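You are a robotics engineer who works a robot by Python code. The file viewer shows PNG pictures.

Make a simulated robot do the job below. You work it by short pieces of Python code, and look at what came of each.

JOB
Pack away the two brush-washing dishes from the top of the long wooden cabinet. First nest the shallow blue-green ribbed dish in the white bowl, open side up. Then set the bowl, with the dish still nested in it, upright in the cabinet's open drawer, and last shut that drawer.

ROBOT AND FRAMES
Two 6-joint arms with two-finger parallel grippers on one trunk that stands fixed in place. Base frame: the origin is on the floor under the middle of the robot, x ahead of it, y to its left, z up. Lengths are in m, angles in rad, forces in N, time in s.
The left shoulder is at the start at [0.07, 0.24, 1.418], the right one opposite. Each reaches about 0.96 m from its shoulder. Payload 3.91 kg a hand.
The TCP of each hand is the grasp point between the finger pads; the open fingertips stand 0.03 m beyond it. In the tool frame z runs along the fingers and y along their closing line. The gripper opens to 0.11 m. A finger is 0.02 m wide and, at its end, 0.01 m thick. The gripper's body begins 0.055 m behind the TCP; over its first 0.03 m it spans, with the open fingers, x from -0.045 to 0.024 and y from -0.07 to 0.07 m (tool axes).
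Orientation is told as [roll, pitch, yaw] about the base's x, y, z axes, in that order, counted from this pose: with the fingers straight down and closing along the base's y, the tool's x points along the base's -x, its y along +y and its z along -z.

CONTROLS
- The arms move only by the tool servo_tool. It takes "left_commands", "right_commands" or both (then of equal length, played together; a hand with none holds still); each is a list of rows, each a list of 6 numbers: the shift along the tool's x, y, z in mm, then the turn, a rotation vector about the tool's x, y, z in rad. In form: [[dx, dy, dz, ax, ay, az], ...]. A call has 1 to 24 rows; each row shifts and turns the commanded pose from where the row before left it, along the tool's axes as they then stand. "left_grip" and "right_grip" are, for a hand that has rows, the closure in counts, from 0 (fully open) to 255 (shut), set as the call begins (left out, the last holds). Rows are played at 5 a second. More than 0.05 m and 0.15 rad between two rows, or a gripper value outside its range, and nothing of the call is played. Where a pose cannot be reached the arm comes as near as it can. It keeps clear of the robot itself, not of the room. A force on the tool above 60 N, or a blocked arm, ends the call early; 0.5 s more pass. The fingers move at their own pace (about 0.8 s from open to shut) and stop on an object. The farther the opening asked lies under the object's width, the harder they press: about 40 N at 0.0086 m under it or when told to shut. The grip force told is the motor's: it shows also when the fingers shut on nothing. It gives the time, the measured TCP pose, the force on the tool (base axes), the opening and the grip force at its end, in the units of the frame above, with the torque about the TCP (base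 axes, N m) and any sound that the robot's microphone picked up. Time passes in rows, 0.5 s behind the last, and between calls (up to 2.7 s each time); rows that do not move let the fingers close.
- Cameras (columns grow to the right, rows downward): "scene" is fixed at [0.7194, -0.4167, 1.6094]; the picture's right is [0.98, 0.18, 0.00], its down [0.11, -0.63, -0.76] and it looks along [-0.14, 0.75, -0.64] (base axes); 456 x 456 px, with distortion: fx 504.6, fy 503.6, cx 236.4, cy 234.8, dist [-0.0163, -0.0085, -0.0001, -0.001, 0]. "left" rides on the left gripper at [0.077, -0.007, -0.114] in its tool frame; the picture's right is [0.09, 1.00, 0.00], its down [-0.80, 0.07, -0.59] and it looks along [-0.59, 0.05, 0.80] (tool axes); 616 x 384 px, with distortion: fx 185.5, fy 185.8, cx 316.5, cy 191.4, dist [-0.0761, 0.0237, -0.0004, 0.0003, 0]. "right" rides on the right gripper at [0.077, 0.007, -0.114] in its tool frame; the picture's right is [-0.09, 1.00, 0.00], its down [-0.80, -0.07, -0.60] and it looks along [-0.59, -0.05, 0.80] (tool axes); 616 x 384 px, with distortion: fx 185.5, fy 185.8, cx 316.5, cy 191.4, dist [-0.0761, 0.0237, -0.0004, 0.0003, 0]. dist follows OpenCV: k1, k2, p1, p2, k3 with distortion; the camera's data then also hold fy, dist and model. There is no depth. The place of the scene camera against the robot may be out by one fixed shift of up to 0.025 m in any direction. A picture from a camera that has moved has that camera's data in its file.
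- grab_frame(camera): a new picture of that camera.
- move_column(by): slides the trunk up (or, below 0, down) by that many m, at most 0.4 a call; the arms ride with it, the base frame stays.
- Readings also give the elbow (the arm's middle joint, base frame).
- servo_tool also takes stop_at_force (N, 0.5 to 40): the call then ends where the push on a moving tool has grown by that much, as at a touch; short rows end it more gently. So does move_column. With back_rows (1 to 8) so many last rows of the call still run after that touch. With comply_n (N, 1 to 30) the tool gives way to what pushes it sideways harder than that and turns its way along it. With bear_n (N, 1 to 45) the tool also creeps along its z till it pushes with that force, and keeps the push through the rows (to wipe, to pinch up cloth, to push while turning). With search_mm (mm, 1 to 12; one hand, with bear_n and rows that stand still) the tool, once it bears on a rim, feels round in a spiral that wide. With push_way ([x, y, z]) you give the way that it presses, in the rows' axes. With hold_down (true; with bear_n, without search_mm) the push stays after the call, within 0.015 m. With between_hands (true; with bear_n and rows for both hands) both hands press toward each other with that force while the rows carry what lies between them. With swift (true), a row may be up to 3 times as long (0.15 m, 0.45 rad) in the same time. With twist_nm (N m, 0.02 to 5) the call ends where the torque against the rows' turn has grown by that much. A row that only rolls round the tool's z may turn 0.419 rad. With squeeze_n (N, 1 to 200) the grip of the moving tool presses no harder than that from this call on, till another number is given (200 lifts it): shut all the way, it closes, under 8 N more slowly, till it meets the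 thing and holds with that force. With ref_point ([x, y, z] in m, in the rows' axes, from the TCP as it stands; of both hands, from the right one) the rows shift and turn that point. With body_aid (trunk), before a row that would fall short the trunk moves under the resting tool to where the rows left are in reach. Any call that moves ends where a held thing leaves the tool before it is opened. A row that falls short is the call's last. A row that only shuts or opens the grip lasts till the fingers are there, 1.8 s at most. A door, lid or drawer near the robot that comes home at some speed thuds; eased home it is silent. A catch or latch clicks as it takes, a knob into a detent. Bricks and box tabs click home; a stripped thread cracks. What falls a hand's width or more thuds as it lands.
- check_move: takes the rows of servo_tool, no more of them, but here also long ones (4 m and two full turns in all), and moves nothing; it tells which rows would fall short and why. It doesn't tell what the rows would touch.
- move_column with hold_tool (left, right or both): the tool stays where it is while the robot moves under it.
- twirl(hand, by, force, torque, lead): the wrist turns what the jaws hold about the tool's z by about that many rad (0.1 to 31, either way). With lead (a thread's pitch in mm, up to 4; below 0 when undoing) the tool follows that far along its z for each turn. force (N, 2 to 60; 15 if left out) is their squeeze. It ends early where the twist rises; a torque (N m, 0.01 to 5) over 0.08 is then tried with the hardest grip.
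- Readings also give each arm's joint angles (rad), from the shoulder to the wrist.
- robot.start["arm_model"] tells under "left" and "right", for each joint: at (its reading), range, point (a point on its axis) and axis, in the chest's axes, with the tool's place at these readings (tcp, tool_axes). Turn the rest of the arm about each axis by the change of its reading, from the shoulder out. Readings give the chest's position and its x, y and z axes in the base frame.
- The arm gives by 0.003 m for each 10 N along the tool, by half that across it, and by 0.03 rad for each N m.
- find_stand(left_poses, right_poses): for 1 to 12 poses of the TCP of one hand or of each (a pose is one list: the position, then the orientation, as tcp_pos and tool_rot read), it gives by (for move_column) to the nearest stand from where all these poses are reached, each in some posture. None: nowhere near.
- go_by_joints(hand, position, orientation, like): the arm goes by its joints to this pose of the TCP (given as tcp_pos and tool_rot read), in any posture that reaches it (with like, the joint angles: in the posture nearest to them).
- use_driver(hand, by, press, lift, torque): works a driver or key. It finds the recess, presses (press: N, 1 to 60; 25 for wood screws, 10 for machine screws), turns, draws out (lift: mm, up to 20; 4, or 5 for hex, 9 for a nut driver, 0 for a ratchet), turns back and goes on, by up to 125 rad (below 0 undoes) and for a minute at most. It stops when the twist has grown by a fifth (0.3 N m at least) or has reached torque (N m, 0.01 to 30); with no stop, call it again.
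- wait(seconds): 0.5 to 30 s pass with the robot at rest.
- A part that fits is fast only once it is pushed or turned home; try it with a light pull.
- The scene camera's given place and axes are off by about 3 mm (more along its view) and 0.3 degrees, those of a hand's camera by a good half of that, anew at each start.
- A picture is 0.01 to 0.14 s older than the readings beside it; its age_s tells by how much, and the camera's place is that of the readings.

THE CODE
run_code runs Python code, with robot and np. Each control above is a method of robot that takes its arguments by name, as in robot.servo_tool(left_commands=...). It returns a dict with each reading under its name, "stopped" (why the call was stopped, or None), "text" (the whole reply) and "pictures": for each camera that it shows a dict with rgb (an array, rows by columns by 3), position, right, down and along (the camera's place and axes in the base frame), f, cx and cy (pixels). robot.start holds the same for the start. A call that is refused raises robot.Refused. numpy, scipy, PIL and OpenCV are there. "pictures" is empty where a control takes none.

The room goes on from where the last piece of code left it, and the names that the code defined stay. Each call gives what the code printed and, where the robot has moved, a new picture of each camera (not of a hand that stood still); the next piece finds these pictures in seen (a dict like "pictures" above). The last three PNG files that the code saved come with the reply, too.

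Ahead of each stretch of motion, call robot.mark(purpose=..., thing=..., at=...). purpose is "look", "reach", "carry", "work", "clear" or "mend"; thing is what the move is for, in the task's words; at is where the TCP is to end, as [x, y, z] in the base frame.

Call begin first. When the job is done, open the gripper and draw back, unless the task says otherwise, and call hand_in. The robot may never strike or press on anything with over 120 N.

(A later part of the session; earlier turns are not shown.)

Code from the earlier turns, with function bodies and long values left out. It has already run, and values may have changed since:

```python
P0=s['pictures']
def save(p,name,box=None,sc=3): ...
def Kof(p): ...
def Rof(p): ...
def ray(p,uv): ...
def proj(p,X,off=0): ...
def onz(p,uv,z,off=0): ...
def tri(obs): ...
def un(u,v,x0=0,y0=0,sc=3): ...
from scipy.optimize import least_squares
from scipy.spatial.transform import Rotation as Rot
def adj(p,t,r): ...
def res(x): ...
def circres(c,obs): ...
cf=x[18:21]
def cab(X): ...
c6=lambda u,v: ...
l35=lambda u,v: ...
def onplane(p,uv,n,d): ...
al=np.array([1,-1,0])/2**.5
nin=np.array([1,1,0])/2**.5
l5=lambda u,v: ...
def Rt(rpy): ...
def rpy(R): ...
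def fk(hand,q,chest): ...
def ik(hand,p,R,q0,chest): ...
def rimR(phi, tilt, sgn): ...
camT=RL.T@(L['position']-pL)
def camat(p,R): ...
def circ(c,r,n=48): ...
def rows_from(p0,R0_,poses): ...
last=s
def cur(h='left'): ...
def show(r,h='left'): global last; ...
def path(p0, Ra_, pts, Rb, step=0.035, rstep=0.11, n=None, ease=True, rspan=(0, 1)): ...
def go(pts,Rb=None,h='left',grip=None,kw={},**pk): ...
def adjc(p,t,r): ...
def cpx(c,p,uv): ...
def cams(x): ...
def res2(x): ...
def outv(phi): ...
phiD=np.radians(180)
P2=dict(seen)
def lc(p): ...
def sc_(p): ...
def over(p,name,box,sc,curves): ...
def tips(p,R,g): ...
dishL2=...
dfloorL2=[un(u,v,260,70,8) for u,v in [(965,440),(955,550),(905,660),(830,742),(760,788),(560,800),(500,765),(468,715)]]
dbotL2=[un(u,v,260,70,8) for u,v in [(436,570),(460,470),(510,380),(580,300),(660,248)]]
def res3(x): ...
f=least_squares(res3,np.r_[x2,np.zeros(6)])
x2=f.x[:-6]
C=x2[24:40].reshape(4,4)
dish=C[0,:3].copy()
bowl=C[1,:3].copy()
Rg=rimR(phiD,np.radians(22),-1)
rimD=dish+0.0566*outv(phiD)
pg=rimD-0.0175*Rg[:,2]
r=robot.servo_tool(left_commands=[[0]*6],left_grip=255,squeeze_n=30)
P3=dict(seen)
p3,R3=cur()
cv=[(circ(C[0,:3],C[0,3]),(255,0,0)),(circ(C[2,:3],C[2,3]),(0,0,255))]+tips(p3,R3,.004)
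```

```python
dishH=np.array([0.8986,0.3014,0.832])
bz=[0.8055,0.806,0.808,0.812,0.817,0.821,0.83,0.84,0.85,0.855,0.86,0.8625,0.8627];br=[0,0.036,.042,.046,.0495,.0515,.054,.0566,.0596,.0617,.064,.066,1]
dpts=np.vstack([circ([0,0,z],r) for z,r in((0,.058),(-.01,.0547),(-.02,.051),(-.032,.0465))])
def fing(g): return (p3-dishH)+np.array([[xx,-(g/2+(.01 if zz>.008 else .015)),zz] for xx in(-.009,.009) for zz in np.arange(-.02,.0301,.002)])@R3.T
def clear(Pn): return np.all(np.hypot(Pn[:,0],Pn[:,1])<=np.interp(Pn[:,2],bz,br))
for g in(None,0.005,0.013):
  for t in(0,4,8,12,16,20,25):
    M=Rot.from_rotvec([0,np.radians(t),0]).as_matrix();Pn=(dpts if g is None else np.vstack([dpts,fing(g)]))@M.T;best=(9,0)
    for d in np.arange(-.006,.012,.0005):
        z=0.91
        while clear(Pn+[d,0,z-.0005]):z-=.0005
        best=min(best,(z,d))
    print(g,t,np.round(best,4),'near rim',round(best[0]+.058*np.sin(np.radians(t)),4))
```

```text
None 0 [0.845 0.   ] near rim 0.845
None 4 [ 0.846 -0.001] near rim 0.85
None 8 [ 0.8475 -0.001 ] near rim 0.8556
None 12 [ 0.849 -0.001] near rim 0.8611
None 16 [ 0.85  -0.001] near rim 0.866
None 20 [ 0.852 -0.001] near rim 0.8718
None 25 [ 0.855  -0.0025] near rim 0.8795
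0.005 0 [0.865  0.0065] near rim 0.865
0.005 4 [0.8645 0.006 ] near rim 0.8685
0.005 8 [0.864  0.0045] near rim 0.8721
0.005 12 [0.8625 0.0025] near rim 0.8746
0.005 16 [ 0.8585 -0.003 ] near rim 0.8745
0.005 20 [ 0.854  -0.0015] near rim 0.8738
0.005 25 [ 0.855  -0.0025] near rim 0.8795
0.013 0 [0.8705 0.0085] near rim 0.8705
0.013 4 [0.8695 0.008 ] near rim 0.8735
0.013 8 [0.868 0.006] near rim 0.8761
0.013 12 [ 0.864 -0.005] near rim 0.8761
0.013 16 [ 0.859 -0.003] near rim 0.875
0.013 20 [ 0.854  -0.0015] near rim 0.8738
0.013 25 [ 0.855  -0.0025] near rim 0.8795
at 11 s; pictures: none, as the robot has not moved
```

```python
dT=R3.T@(dishH-p3)   # dish rim centre in tool axes
nT=R3.T@np.array([0,0,1.])
phiB=np.radians(200);Rp=rimR(phiB,np.radians(22-18),-1)
def tcp_for(z,d=-0.002): return np.r_[bowl[:2],z]-d*outv(phiB)-Rp@dT
pa=tcp_for(0.905);pe=tcp_for(0.853);print(pa,pe)
p,R=cur();pts=[p+[-.005,0,.12],pa+[0,0,.07],pa]
poses=path(p,R,pts,Rp,step=0.025)
for a,b in poses:
    D=(dpts+dishH-p3)@R3@b.T+a;rr=np.linalg.norm(D[:,:2]-bowl[:2],axis=1);print((a+b@dT).round(3),D[:,2].min().round(3),np.hypot(rr-.067,D[:,2]-.861).min().round(3))
print(robot.check_move(left_commands=rows_from(p,R,poses+[(pe,Rp)]))['text'])
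```

```text
[0.7614156  0.45479316 0.94248255] [0.7614156  0.45479316 0.89048255]
[0.898 0.302 0.84 ] 0.808 0.067
[0.896 0.306 0.857] 0.823 0.06
[0.891 0.314 0.876] 0.841 0.053
[0.886 0.326 0.894] 0.858 0.046
[0.879 0.341 0.91 ] 0.872 0.036
[0.87  0.358 0.923] 0.884 0.033
[0.861 0.377 0.933] 0.893 0.037
[0.851 0.398 0.94 ] 0.899 0.04
[0.841 0.419 0.943] 0.902 0.041
[0.831 0.441 0.941] 0.899 0.039
[0.821 0.461 0.931] 0.887 0.034
[0.816 0.471 0.915] 0.87 0.028
[0.815 0.472 0.905] 0.86 0.023
every row is in reach
at 11 s; pictures: scene
```

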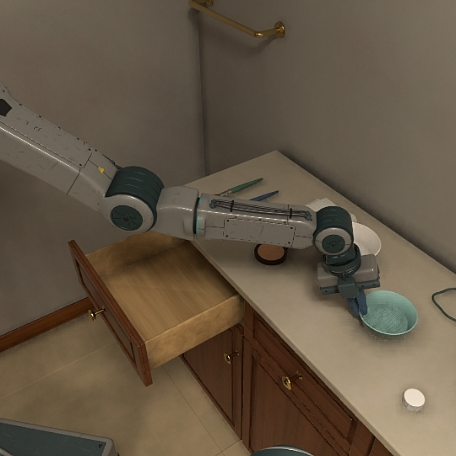

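```python
robot.mark(purpose='carry',thing='shallow blue-green ribbed dish',at=pe.tolist())
r=go(pts,Rp,step=0.025)
```

```text
{'stopped': None, 'time_s': 14.6, 'left_tcp_pos': [0.7615, 0.4549, 0.9424], 'left_tool_rot': [0.068, 0.002, -1.22], 'left_force': [-0.1, -0.6, -0.6], 'left_wrist_torque': [0.0, 0.02, -0.01], 'left_finger_gap': 0.004, 'left_grip_force': 40.2, 'left_joint angles': [0.939, 0.312, 0.0, 0.782, 0.175, -1.67, -1.443], 'left_elbow': [0.3935, 0.3639, 1.0946], "left joints allow a turn about the tool's z of": [1.571, -4.363], 'chest position': [0.0044, 0.0014, 1.3071]}
at 15 s; pictures: scene, left
```

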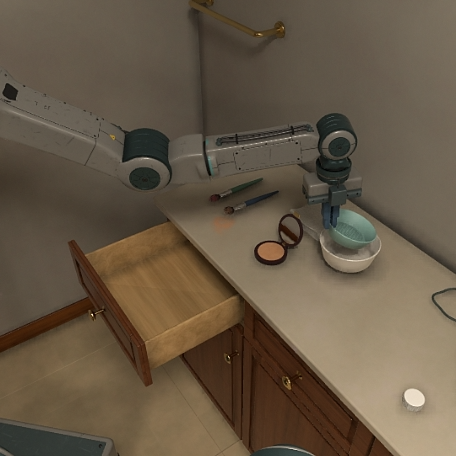

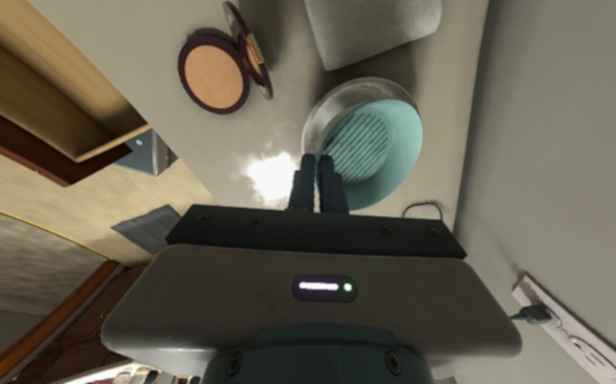

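```python
P4=dict(seen);p4,R4=cur()
def dishcv(p,R): return (circ(dishH,.0585)-p3)@R3@R.T+p
cv=[(circ(C[1,:3],C[1,3]),(255,0,0)),(dishcv(p4,R4),(0,0,255))]+tips(p4,R4,.004)
over(lc(P4['left']),'a.png',(280,75,440,220),8,cv)
over(sc_(P4['scene']),'b.png',(280,180,400,290),10,cv)
```

```text
at 15 s; pictures: a.png, b.png
```

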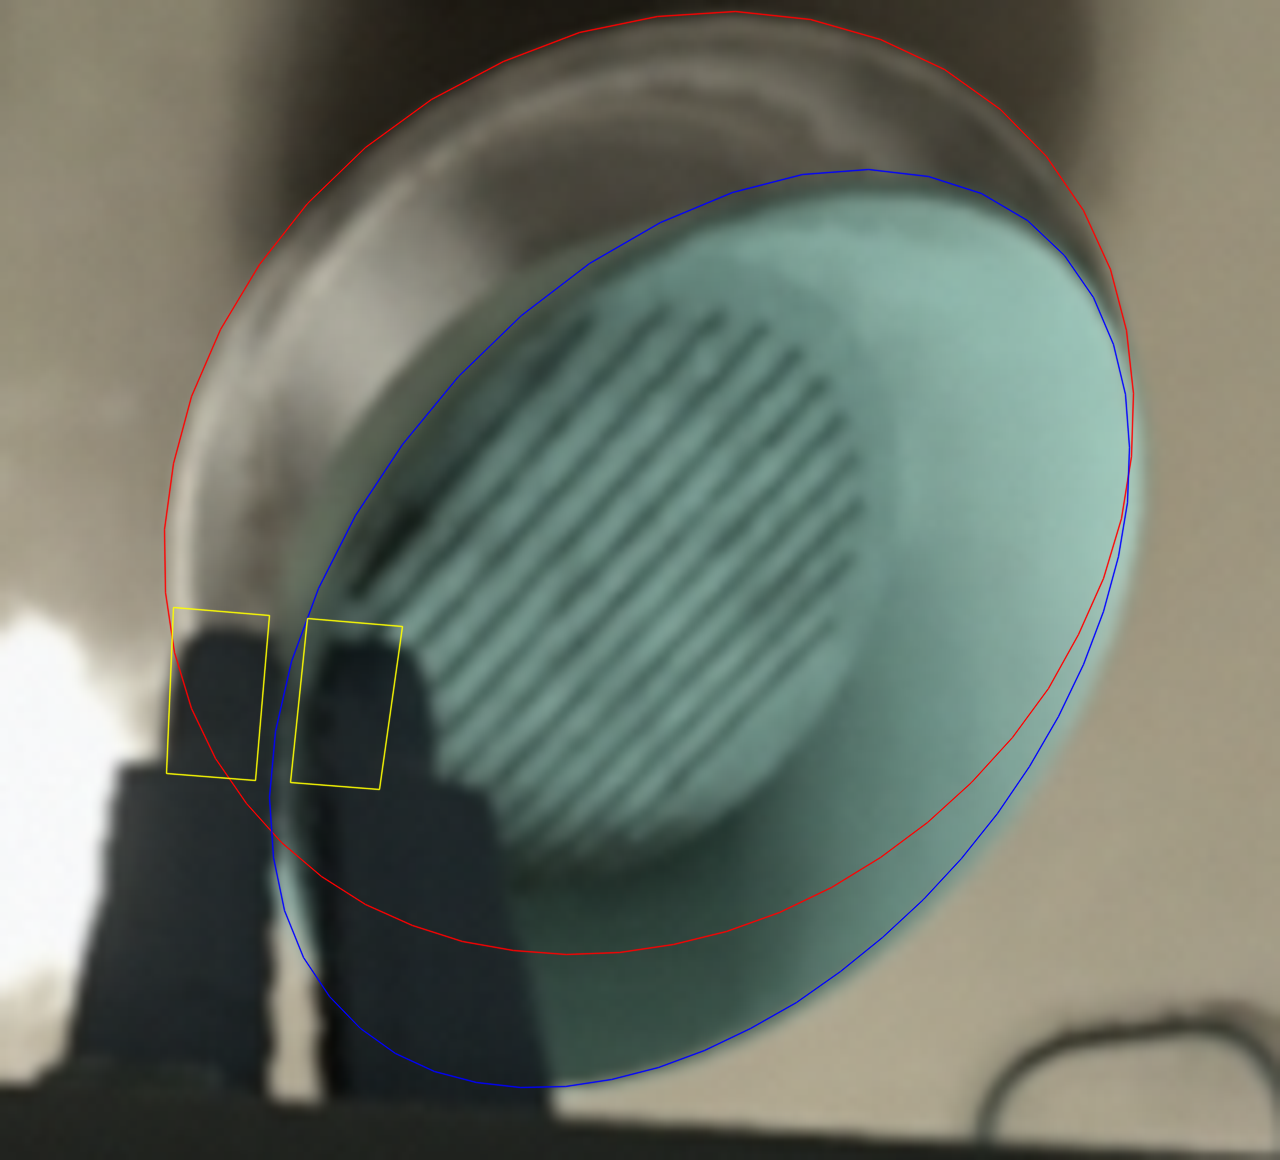

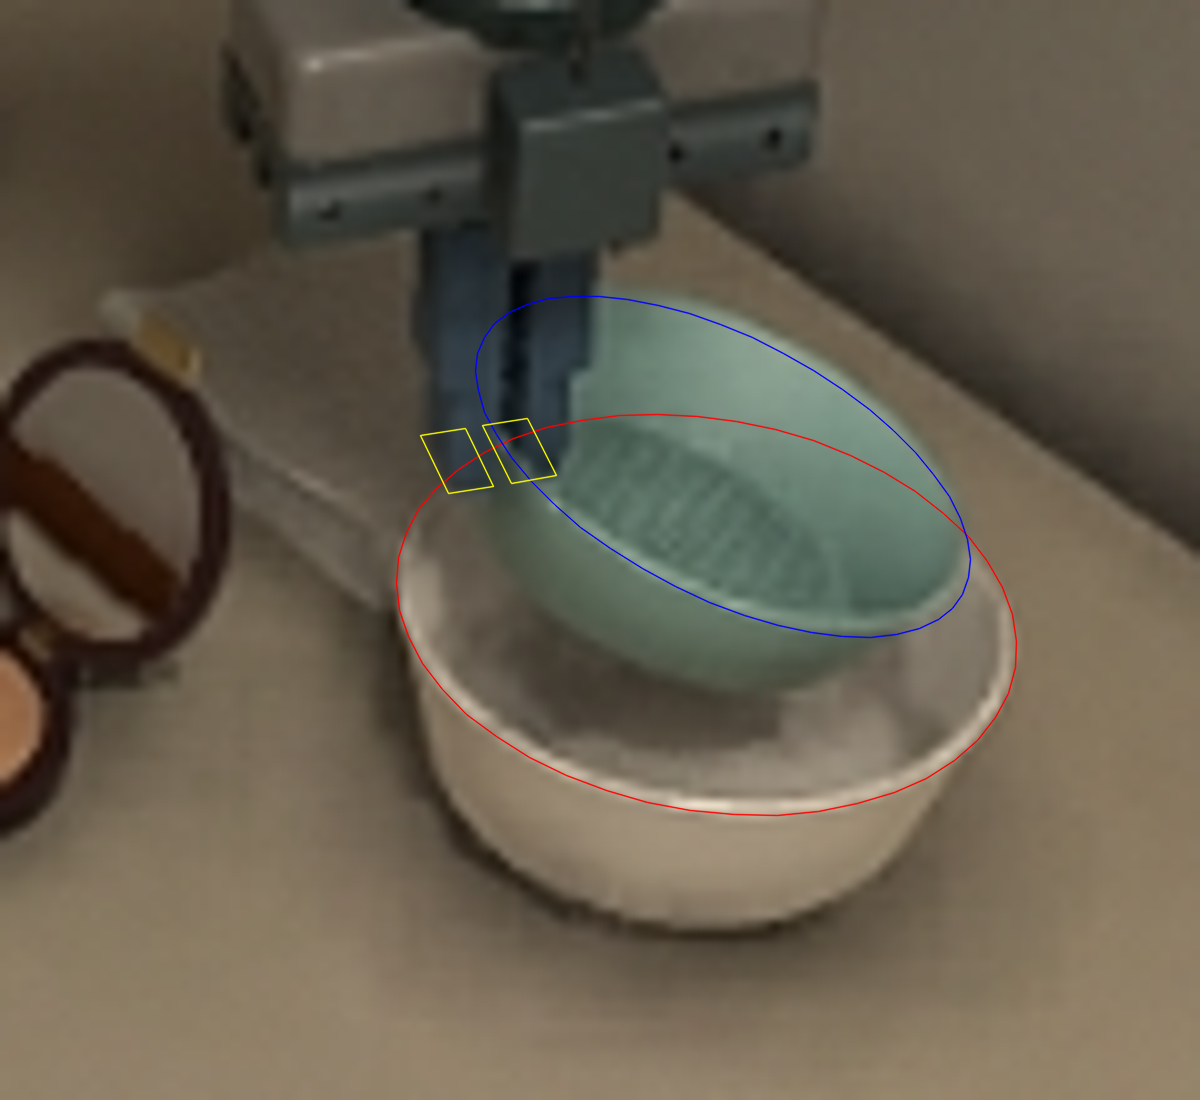

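```python
def line(v,steps,h='left'):
    p,R=cur(h);u=R.T@(np.array(v,float)/np.linalg.norm(v));return [[float(a) for a in np.r_[u*d,0,0,0]] for d in steps]
r=robot.servo_tool(left_commands=line([0,0.01,-1],[5]*8+[3,2,2]+[1.3]*6),stop_at_force=2.5);show(r);print(r['text'][:300])
p,R=cur();print(p+R@dT)
```

```text
{'stopped': "stopped in row 15 (left hand): the force on the tool changed by as much as was asked; the commanded pose now lies on the row's line, as far along as the tool got", 'time_s': 18.1, 'left_tcp_pos': [0.7633, 0.453, 0.8934], 'left_tool_rot': [0.068, 0.001, -1.219], 'left_force': [-0.6, -1.0, -0.2], 'left_wrist_torque': [-0.03, 0.06, 0.01], 'left_finger_gap': 0.004, 'left_grip_force': 39.2, 'left_joint angles': [0.934, 0.3, 0.0, 0.658, 0.168, -1.543, -1.456], 'left_elbow': [0.3976, 0.3616, 1.0933], "left joints allow a turn about the tool's z of": [1.396, -4.363], 'chest position': [0.004, 0.0011, 1.3071]}
time_s: 18.1
left_tcp_pos: [0.7633, 0.453, 0.8934]
left_tool_rot: [0.068, 0.001, -1.219]
left_force: [-0.6, -1.0, -0.2]
left_wrist_torque: [-0.03, 0.06, 0.01]
left_finger_gap: 0.004
left_grip_force: 39.2
left_joint angles: [0.934, 0.3, 0.0, 0.658, 0.168, -1.543, -1.456]
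left_elbow: [0.3976, 0.3616, 
[0.81661755 0.4707949  0.85581383]
at 18 s; pictures: scene, left
```

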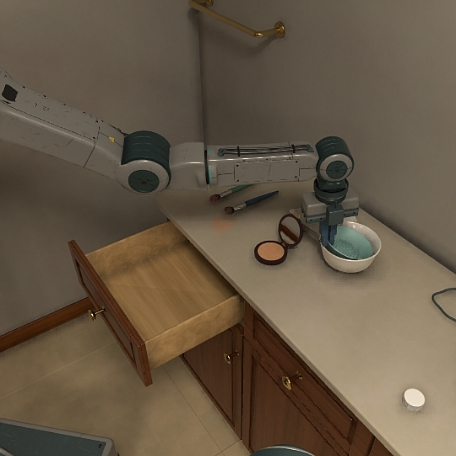

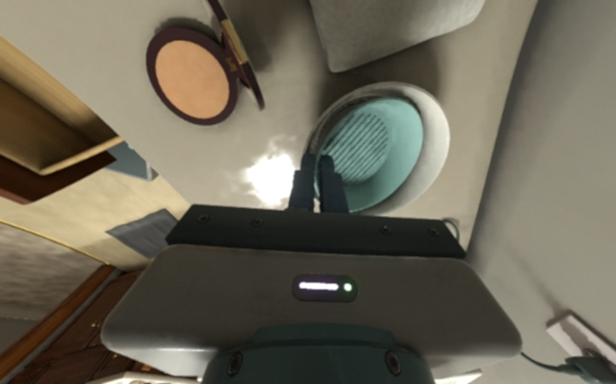

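```python
P5=dict(seen);p5,R5=cur()
cv=[(circ(C[1,:3],C[1,3]),(255,0,0)),(dishcv(p5,R5),(0,0,255))]+tips(p5,R5,.004)
over(lc(P5['left']),'a.png',(270,50,470,220),6,cv)
over(sc_(P5['scene']),'b.png',(280,180,400,290),10,cv)
```

```text
at 18 s; pictures: a.png, b.png
```

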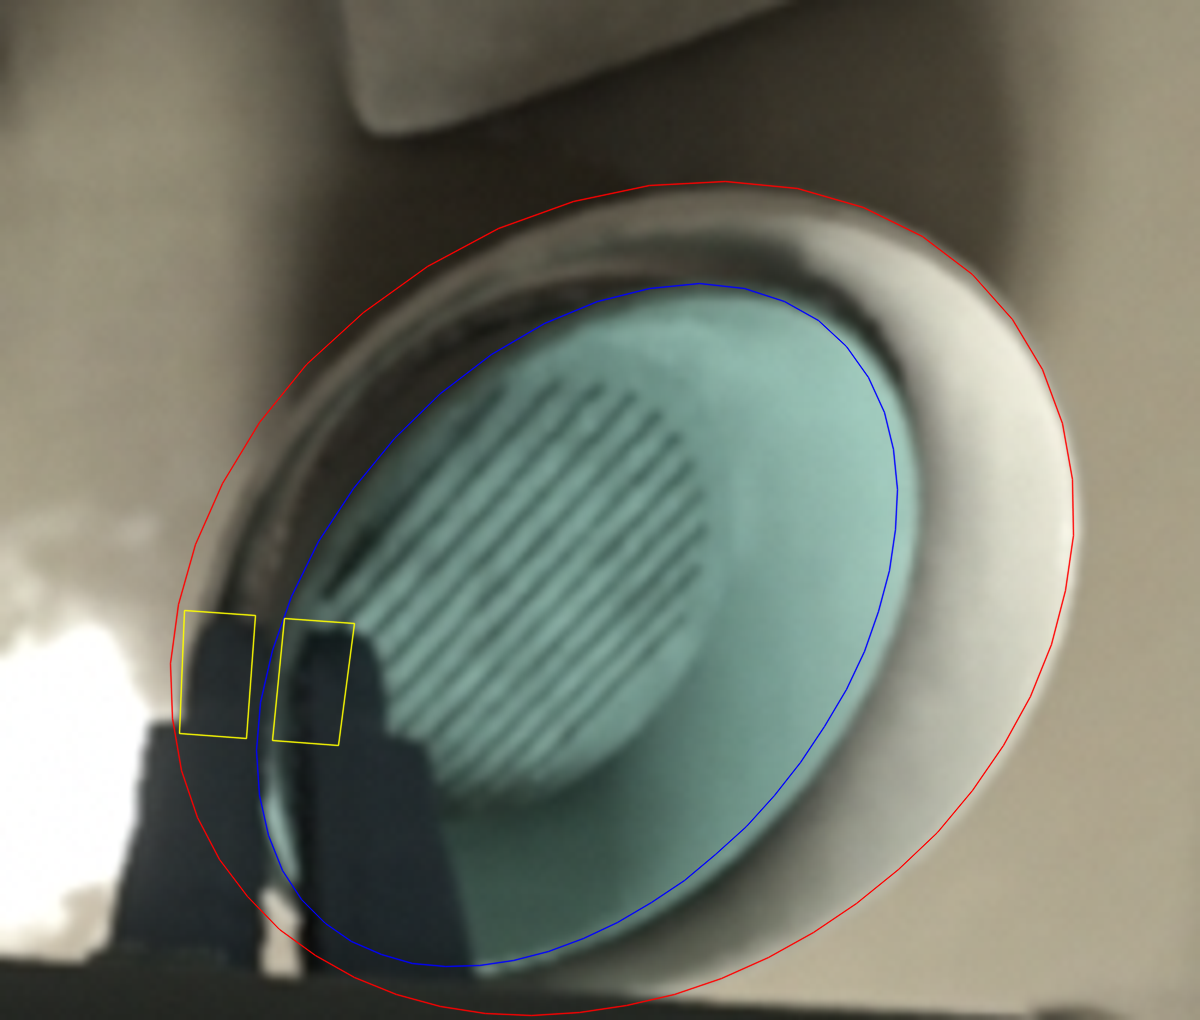

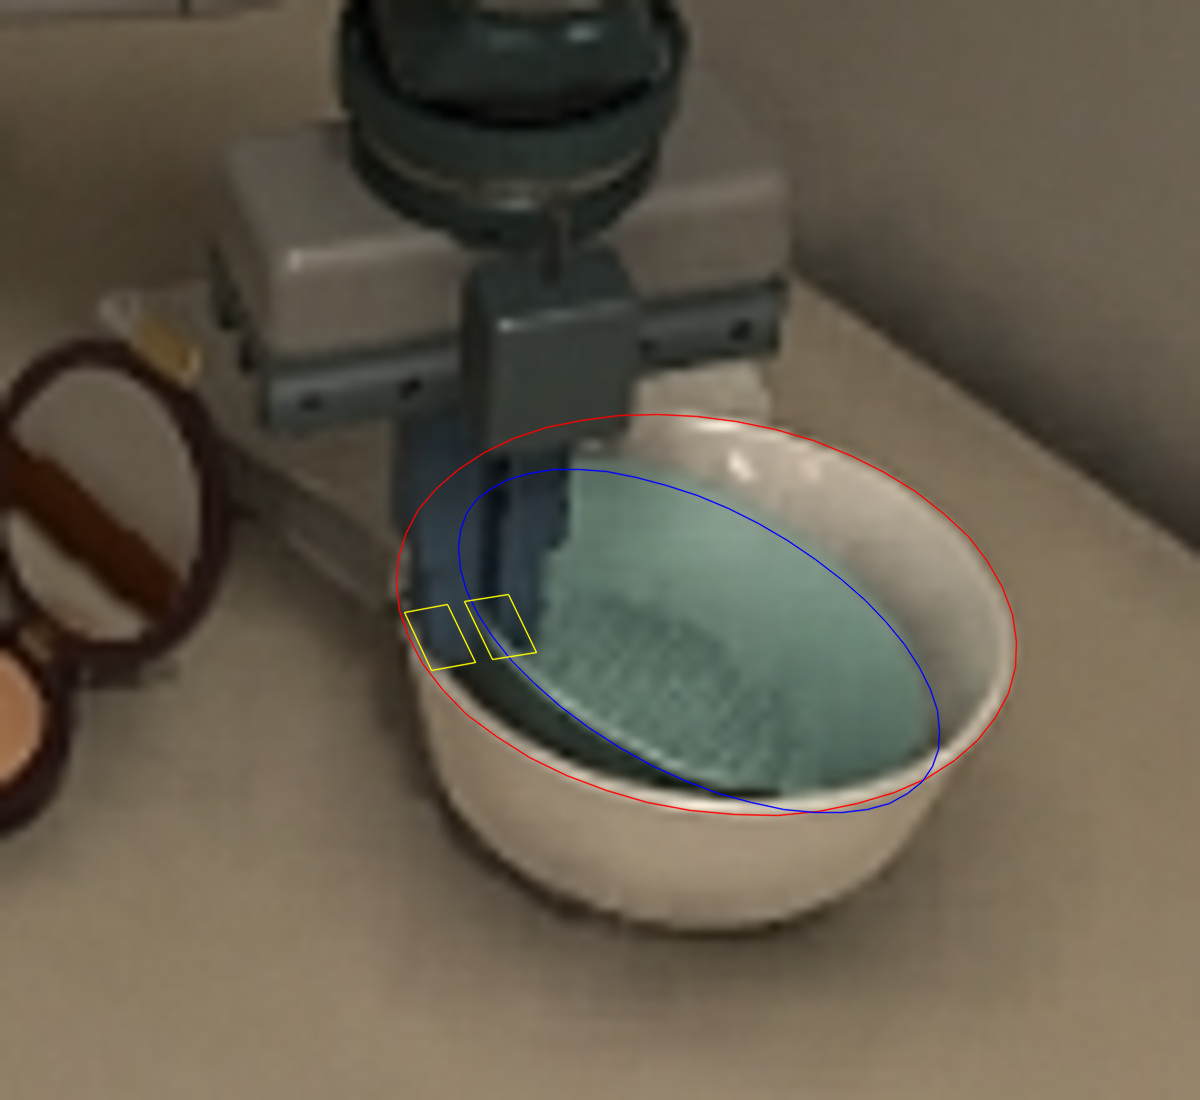

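```python
p,R=cur()
robot.mark(purpose='clear',thing='shallow blue-green ribbed dish',at=(p+[0,0,.004]).tolist())
r=robot.servo_tool(left_commands=line([0,0,1],[1.5,1,1,.5]),left_grip=212);show(r)
```

```text
{'stopped': None, 'time_s': 19.3, 'left_tcp_pos': [0.763, 0.4529, 0.8976], 'left_tool_rot': [0.074, -0.002, -1.22], 'left_force': [0.2, 0.2, 0.1], 'left_wrist_torque': [0.04, -0.04, -0.01], 'left_finger_gap': 0.019, 'left_grip_force': 0.1, 'left_joint angles': [0.929, 0.3, 0.0, 0.679, 0.171, -1.553, -1.452], 'left_elbow': [0.397, 0.3614, 1.088], "left joints allow a turn about the tool's z of": [1.396, -4.363], 'chest position': [0.0043, 0.0013, 1.3071]}
at 19 s; pictures: scene, left
```

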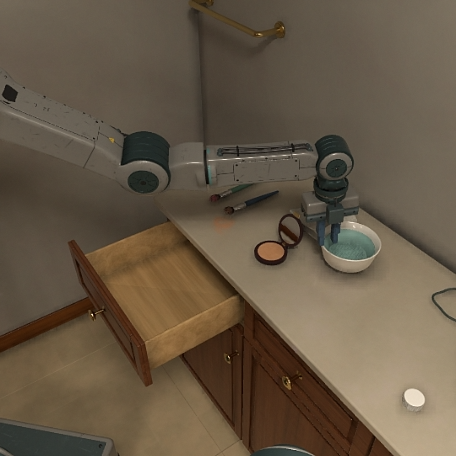

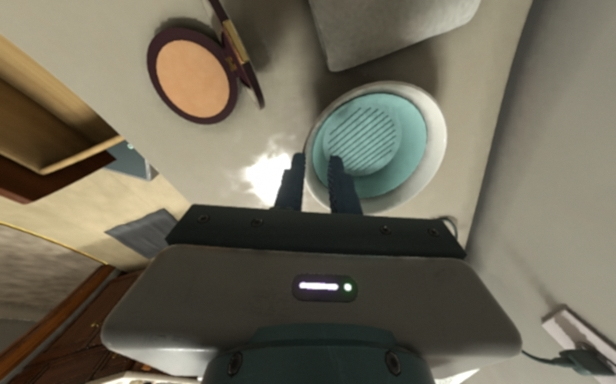

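```python
P6=dict(seen);p6,R6=cur()
cv=[(circ(C[1,:3],C[1,3]),(255,0,0))]
over(lc(P6['left']),'a.png',(270,50,470,220),6,cv)
over(sc_(P6['scene']),'b.png',(280,180,400,290),10,cv)
print(r['text'])
```

```text
time_s: 19.3
left_tcp_pos: [0.763, 0.4529, 0.8976]
left_tool_rot: [0.074, -0.002, -1.22]
left_force: [0.2, 0.2, 0.1]
left_wrist_torque: [0.04, -0.04, -0.01]
left_finger_gap: 0.019
left_grip_force: 0.1
left_joint angles: [0.929, 0.3, 0.0, 0.679, 0.171, -1.553, -1.452]
left_elbow: [0.397, 0.3614, 1.088]
right_tcp_pos: [0.7238, -0.2383, 0.9926]
right_tool_rot: [-0.002, 0.003, 0.001]
right_force: [0.1, 0.0, -0.3]
right_wrist_torque: [-0.02, 0.01, 0.05]
right_finger_gap: 0.1099
right_grip_force: 0.1
right_joint angles: [0.834, 0.0, 0.0, 1.189, -0.002, -2.019, 0.0]
right_elbow: [0.3868, -0.2421, 1.0463]
left joints allow a turn about the tool's z of: [1.396, -4.363]
trunk travel left (down, up): [-0.803, 0.137]
chest position: [0.0043, 0.0013, 1.3071]
chest axes: [[1.0, 0.0, -0.0042], [0.0, 1.0, -0.0007], [0.0042, 0.0007, 1.0]]
at 19 s; pictures: a.png, b.png
```

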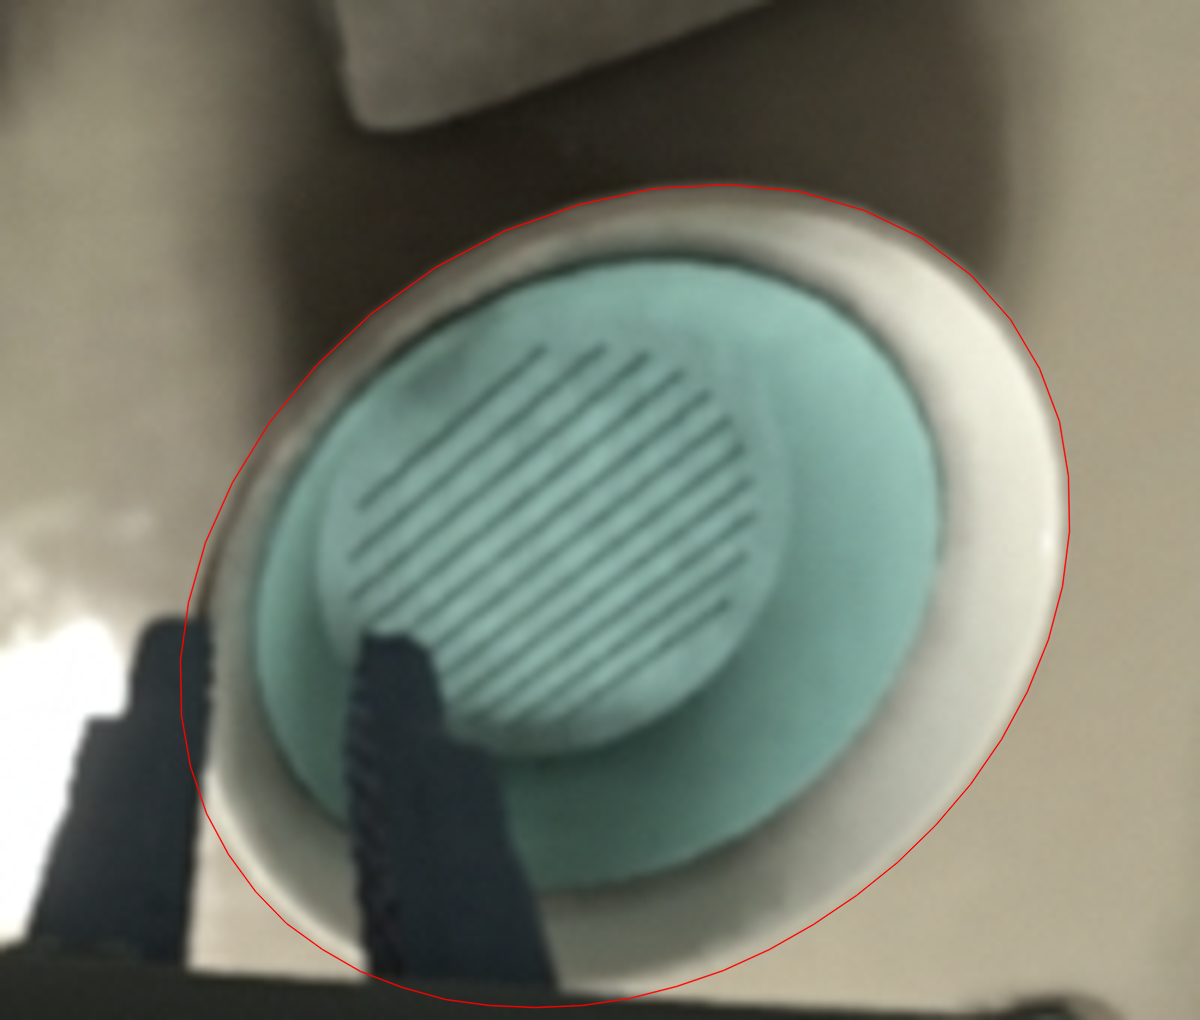

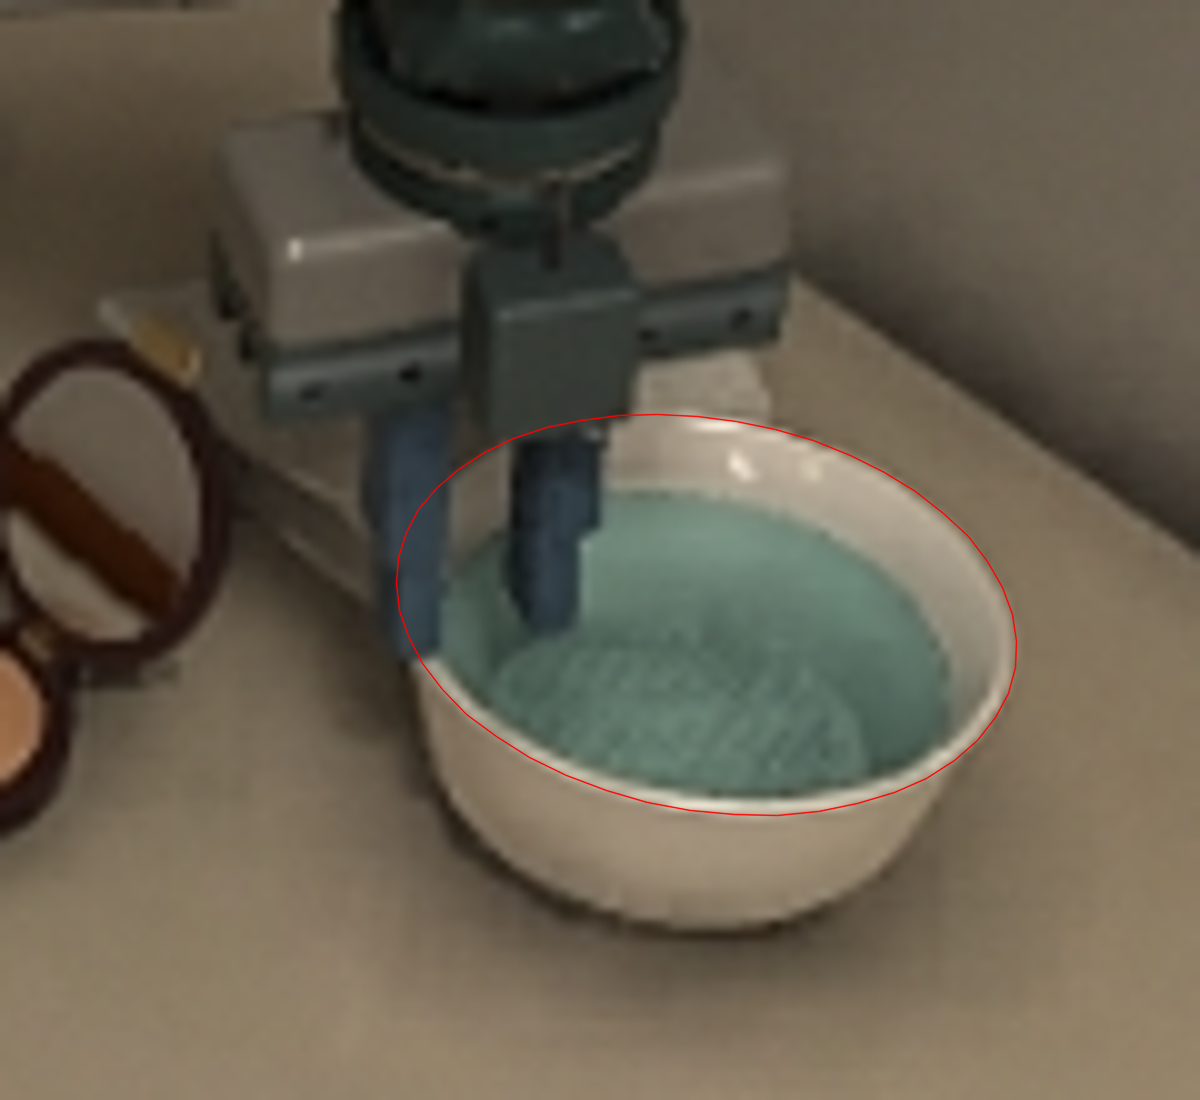

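```python
dL=[un(u,v,270,50,6) for u,v in [(660,260),(780,279),(875,345),(928,440),(939,540),(910,660),(840,762),(740,840),(630,882),(560,889),(330,820),(275,740),(256,640),(275,520),(340,415),(440,328),(550,276)]]
dS=[un(u,v,280,180,10) for u,v in [(620,488),(710,492),(800,520),(880,572),(935,640),(950,700),(450,577),(490,535)]]
def res4(c):
    n=np.array([c[3],c[4],1.]);n/=np.linalg.norm(n);r=[]
    for p,uv in((lc(P6['left']),dL),(sc_(P6['scene']),dS)):
        d=ray(p,uv);X=p['position']+d*(((c[:3]-p['position'])@n)/(d@n))[:,None];r.append(np.linalg.norm(X-c[:3],axis=1)-.058)
    return np.concatenate(r)
f=least_squares(res4,[*bowl[:2],.843,0,0]);print(f.x.round(4),np.abs(f.fun).max())
save(P0['scene'],'a.png',box=(312,215,388,280),sc=16)
lid=np.array([0.6915,0.511,0.89])
for ph in(200,210,220,230):
    Rb=rimR(np.radians(ph),np.radians(18),-1);pb=bowl+.0660*outv(np.radians(ph))-Rb[:,2]*0.012
    print(ph,pb.round(4),'lid top in tool axes',(Rb.T@(lid-pb)).round(3),(Rb.T@(lid+al*.03-[0,0,.012]-pb)).round(3))
```

```text
[ 0.817   0.4737  0.8455  0.018  -0.0466] 0.0014859002593195017
200 [0.7512 0.4493 0.8741] lid top in tool axes [ 0.078 -0.028 -0.026] [ 0.051 -0.02  -0.011]
210 [0.7564 0.4383 0.8741] lid top in tool axes [ 0.095 -0.014 -0.021] [ 0.066 -0.01  -0.007]
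220 [0.7633 0.4283 0.8741] lid top in tool axes [ 0.11   0.003 -0.016] [ 0.08   0.002 -0.003]
230 [0.7719 0.4197 0.8741] lid top in tool axes [ 0.12   0.022 -0.009] [0.09  0.016 0.001]
at 19 s; pictures: a.png
```

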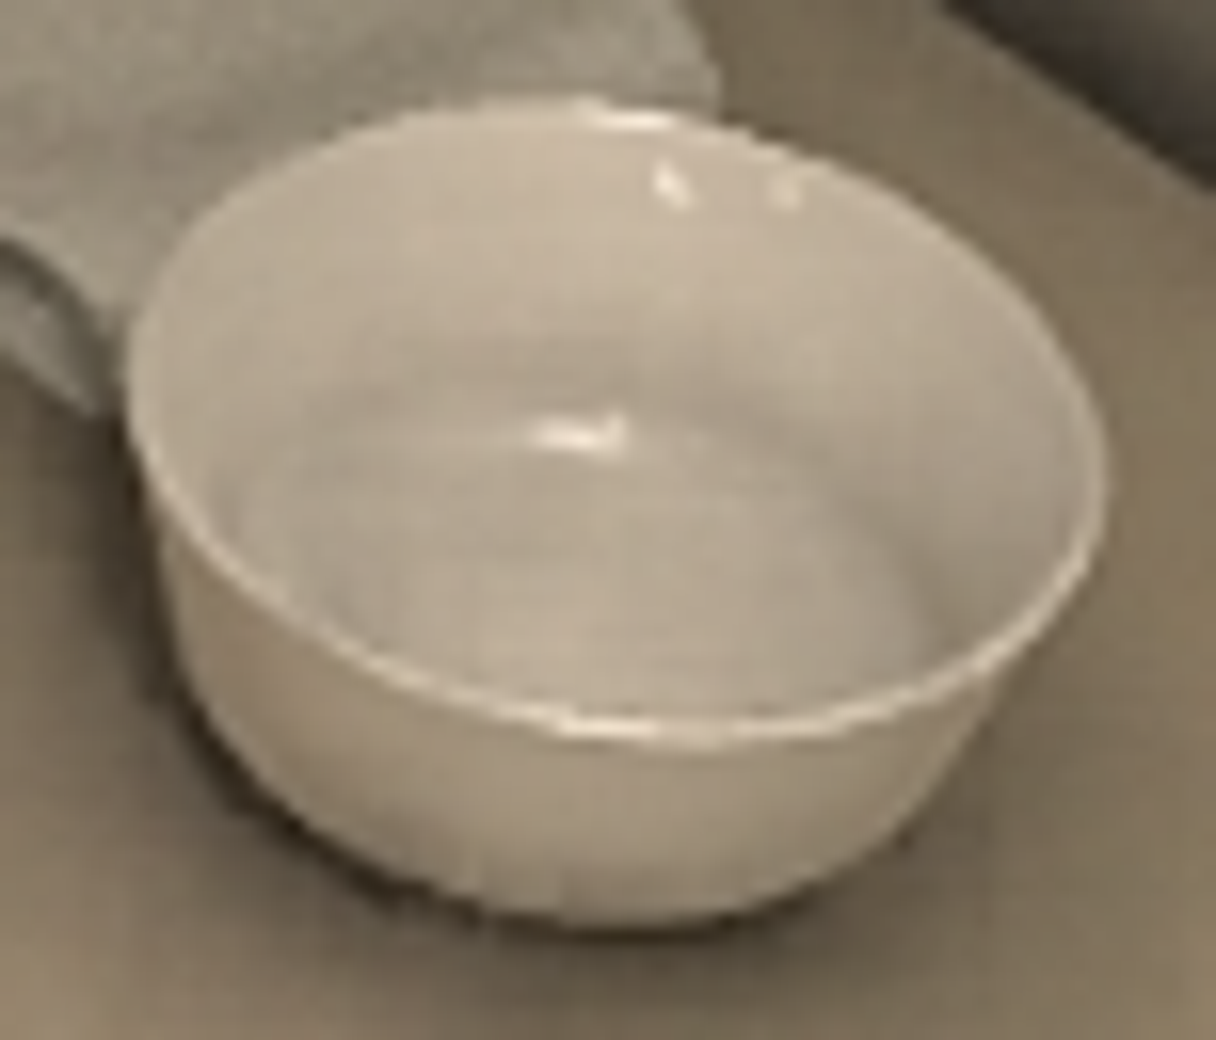

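```python
phiG=np.radians(206);Rb=rimR(phiG,np.radians(20),-1);pb=bowl+.0660*outv(phiG)-Rb[:,2]*0.014
p,R=cur();pts=[pb-0.034*Rb[:,2],pb-0.026*Rb[:,2],pb]
poses=path(p,R,pts,Rb,n=7,rspan=(0,.65));ok=True
for a,b in poses:
    o=a+b@[0,-.0095,.03];ro=np.linalg.norm(o[:2]-bowl[:2]);print(round(ro,4),o[2].round(4))
    if 0.857<o[2]<0.8645 and ro<0.070: ok=False
print(ok,pb)
if ok:
    robot.mark(purpose='reach',thing='white bowl',at=pb.tolist())
    r=go(pts,Rb,grip=195,n=7,rspan=(0,.65))
    P=cur();t=P[0]+P[1]@[0,0,.03];print('tip',np.linalg.norm(t[:2]-bowl[:2]),t[2])
```

```text
0.0668 0.868
0.0712 0.8698
0.0769 0.8702
0.0761 0.8625
0.0729 0.8542
0.0706 0.8477
0.0695 0.8444
True [0.75311364 0.44208287 0.87587373]
{'stopped': None, 'time_s': 21.0, 'left_tcp_pos': [0.7523, 0.4424, 0.8758], 'left_tool_rot': [0.347, 0.001, -1.122], 'left_force': [0.5, -0.3, -0.5], 'left_wrist_torque': [-0.03, -0.01, 0.02], 'left_finger_gap': 0.026, 'left_grip_force': 0.1, 'left_joint angles': [0.693, 0.288, 0.0, 1.028, 0.122, -1.4, -1.272], 'left_elbow': [0.3379, 0.3562, 1.016], "left joints allow a turn about the tool's z of": [1.745, -4.189], 'chest position': [0.0041, 0.0012, 1.3071]}
tip 0.06118133242771138 0.8475880987793765
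at 21 s; pictures: scene, left
```

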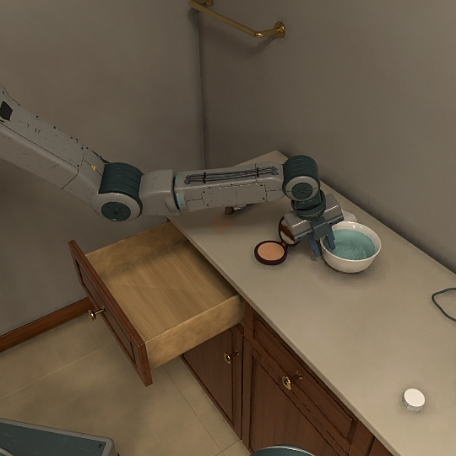

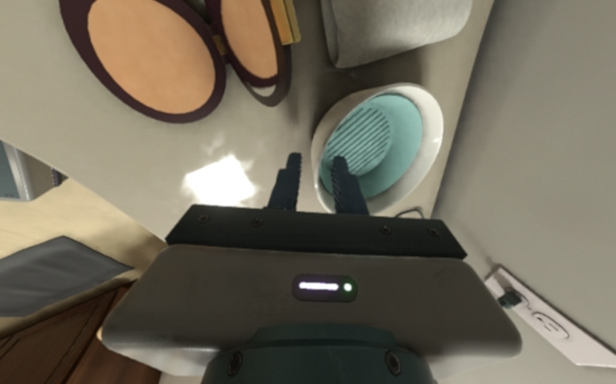

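```python
r=robot.servo_tool(left_commands=[[0]*6],left_grip=255,squeeze_n=200);show(r)
```

```text
{'stopped': None, 'time_s': 22.4, 'left_tcp_pos': [0.7525, 0.4429, 0.8762], 'left_tool_rot': [0.338, -0.001, -1.114], 'left_force': [-0.4, 0.5, 0.9], 'left_mean force': [0.02, -0.1, -0.03], 'left_wrist_torque': [-0.1, 0.18, 0.0], 'left_finger_gap': 0.0031, 'left_grip_force': 39.9, 'left_joint angles': [0.695, 0.288, 0.0, 1.025, 0.122, -1.407, -1.265], 'left_elbow': [0.3376, 0.3585, 1.0178], "left joints allow a turn about the tool's z of": [1.745, -4.189], 'chest position': [0.0065, 0.0023, 1.307]}
at 22 s; pictures: scene, left
```

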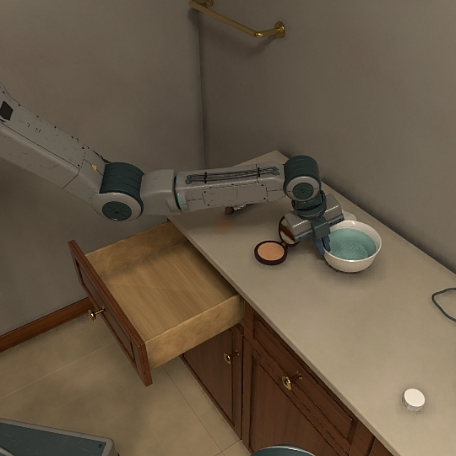

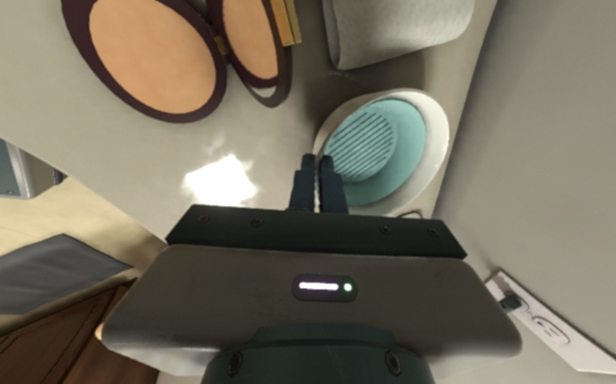

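```python
P7=dict(seen);p7,R7=cur()
cv=[(circ(C[1,:3],C[1,3]),(255,0,0)),(circ([.817,.4737,.8455],.058),(0,0,255))]
over(lc(P7['left']),'a.png',(270,50,470,220),6,cv)
over(sc_(P7['scene']),'b.png',(270,180,400,290),9,cv)
def W(a,n,z): return np.r_[(cf+a*al+n*nin)[:2],z]
bT=R7.T@(bowl-p7);chn=np.array(last['chest position'])
print('bowl cab',cab(bowl),'compact',cab([.64,.464,.81]),cab(lid))
for ph in(206,240,270,290,315):
  for a in(0.17,0.21):
    Rd=Rot.from_rotvec([0,0,np.radians(ph)-phiG]).as_matrix()@R7;pd=W(a,-0.10,0.70)-Rd@bT
    q,e=ik('left',pd,Rd,[-.3,.3,0,1.8,0,-1.4,np.radians(ph-265)],chn);J=fk('left',q,chn)[2]
    body=cab(pd+np.array([[xx,yy,-.055] for xx in(-.045,.024) for yy in(-.07,.07)])@Rd.T)
    print(ph,a,q.round(2),round(e,4),'elbow',cab(J[3]).round(2),'wrist',cab(J[5]).round(2),'cam',cab(pd+Rd@camT).round(3),'body',body.round(3).tolist())
```

```text
bowl cab [0.48314849 0.24935915 0.86271803] compact [0.36462091 0.11794184 0.81      ] [0.36780289 0.18759186 0.89      ]
206 0.17 [-0.6   0.53  0.    1.95  0.21 -1.05 -0.83] 0.0 elbow [-0.15 -0.43  1.  ] wrist [ 0.13 -0.23  0.89] cam [ 0.058 -0.184  0.82 ] body [[0.161, -0.261, 0.742], [0.204, -0.136, 0.789], [0.096, -0.239, 0.742], [0.139, -0.114, 0.789]]
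206 0.21 [-0.51  0.41  0.    1.94  0.16 -1.13 -0.9 ] 0.0 elbow [-0.11 -0.44  0.97] wrist [ 0.17 -0.23  0.89] cam [ 0.098 -0.184  0.82 ] body [[0.201, -0.261, 0.742], [0.244, -0.136, 0.789], [0.136, -0.239, 0.742], [0.179, -0.114, 0.789]]
240 0.17 [-0.44  0.31  0.    1.93 -0.04 -1.35 -0.36] 0.0 elbow [-0.07 -0.46  0.95] wrist [ 0.2  -0.23  0.89] cam [ 0.124 -0.232  0.82 ] body [[0.253, -0.238, 0.742], [0.218, -0.111, 0.789], [0.186, -0.256, 0.742], [0.152, -0.129, 0.789]]
240 0.21 [-0.36  0.2   0.    1.9  -0.12 -1.39 -0.42] 0.0 elbow [-0.02 -0.47  0.93] wrist [ 0.24 -0.23  0.89] cam [ 0.164 -0.232  0.82 ] body [[0.293, -0.238, 0.742], [0.258, -0.111, 0.789], [0.226, -0.256, 0.742], [0.192, -0.129, 0.789]]
270 0.17 [-0.26  0.22  0.    1.83 -0.13 -1.58  0.06] 0.0 elbow [-0.   -0.44  0.92] wrist [ 0.26 -0.2   0.89] cam [ 0.196 -0.237  0.82 ] body [[0.311, -0.178, 0.742], [0.217, -0.085, 0.789], [0.262, -0.227, 0.742], [0.169, -0.134, 0.789]]
270 0.21 [-0.19  0.13  0.    1.78 -0.21 -1.6   0.02] 0.0 elbow [ 0.04 -0.45  0.9 ] wrist [ 0.3  -0.2   0.89] cam [ 0.236 -0.237  0.82 ] body [[0.351, -0.178, 0.742], [0.257, -0.085, 0.789], [0.302, -0.227, 0.742], [0.209, -0.134, 0.789]]
290 0.17 [-0.15  0.22  0.    1.73 -0.1  -1.7   0.36] 0.0 elbow [ 0.03 -0.41  0.91] wrist [ 0.29 -0.16  0.89] cam [ 0.242 -0.22   0.82 ] body [[0.329, -0.125, 0.742], [0.209, -0.07, 0.789], [0.3, -0.188, 0.742], [0.18, -0.133, 0.789]]
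290 0.21 [-0.08  0.13  0.    1.68 -0.18 -1.72  0.34] 0.0 elbow [ 0.07 -0.41  0.9 ] wrist [ 0.33 -0.16  0.89] cam [ 0.282 -0.22   0.82 ] body [[0.369, -0.125, 0.742], [0.249, -0.07, 0.789], [0.34, -0.188, 0.742], [0.22, -0.133, 0.789]]
315 0.17 [-0.03  0.27  0.    1.59  0.03 -1.81  0.77] 0.0 elbow [ 0.05 -0.36  0.91] wrist [ 0.3  -0.1   0.89] cam [ 0.286 -0.179  0.82 ] body [[0.325, -0.056, 0.742], [0.193, -0.056, 0.789], [0.325, -0.125, 0.742], [0.193, -0.125, 0.789]]
315 0.21 [ 0.04  0.19  0.    1.54 -0.06 -1.82  0.75] 0.0 elbow [ 0.09 -0.36  0.91] wrist [ 0.34 -0.1   0.89] cam [ 0.326 -0.179  0.82 ] body [[0.365, -0.056, 0.742], [0.233, -0.056, 0.789], [0.365, -0.125, 0.742], [0.233, -0.125, 0.789]]
at 22 s; pictures: a.png, b.png
```

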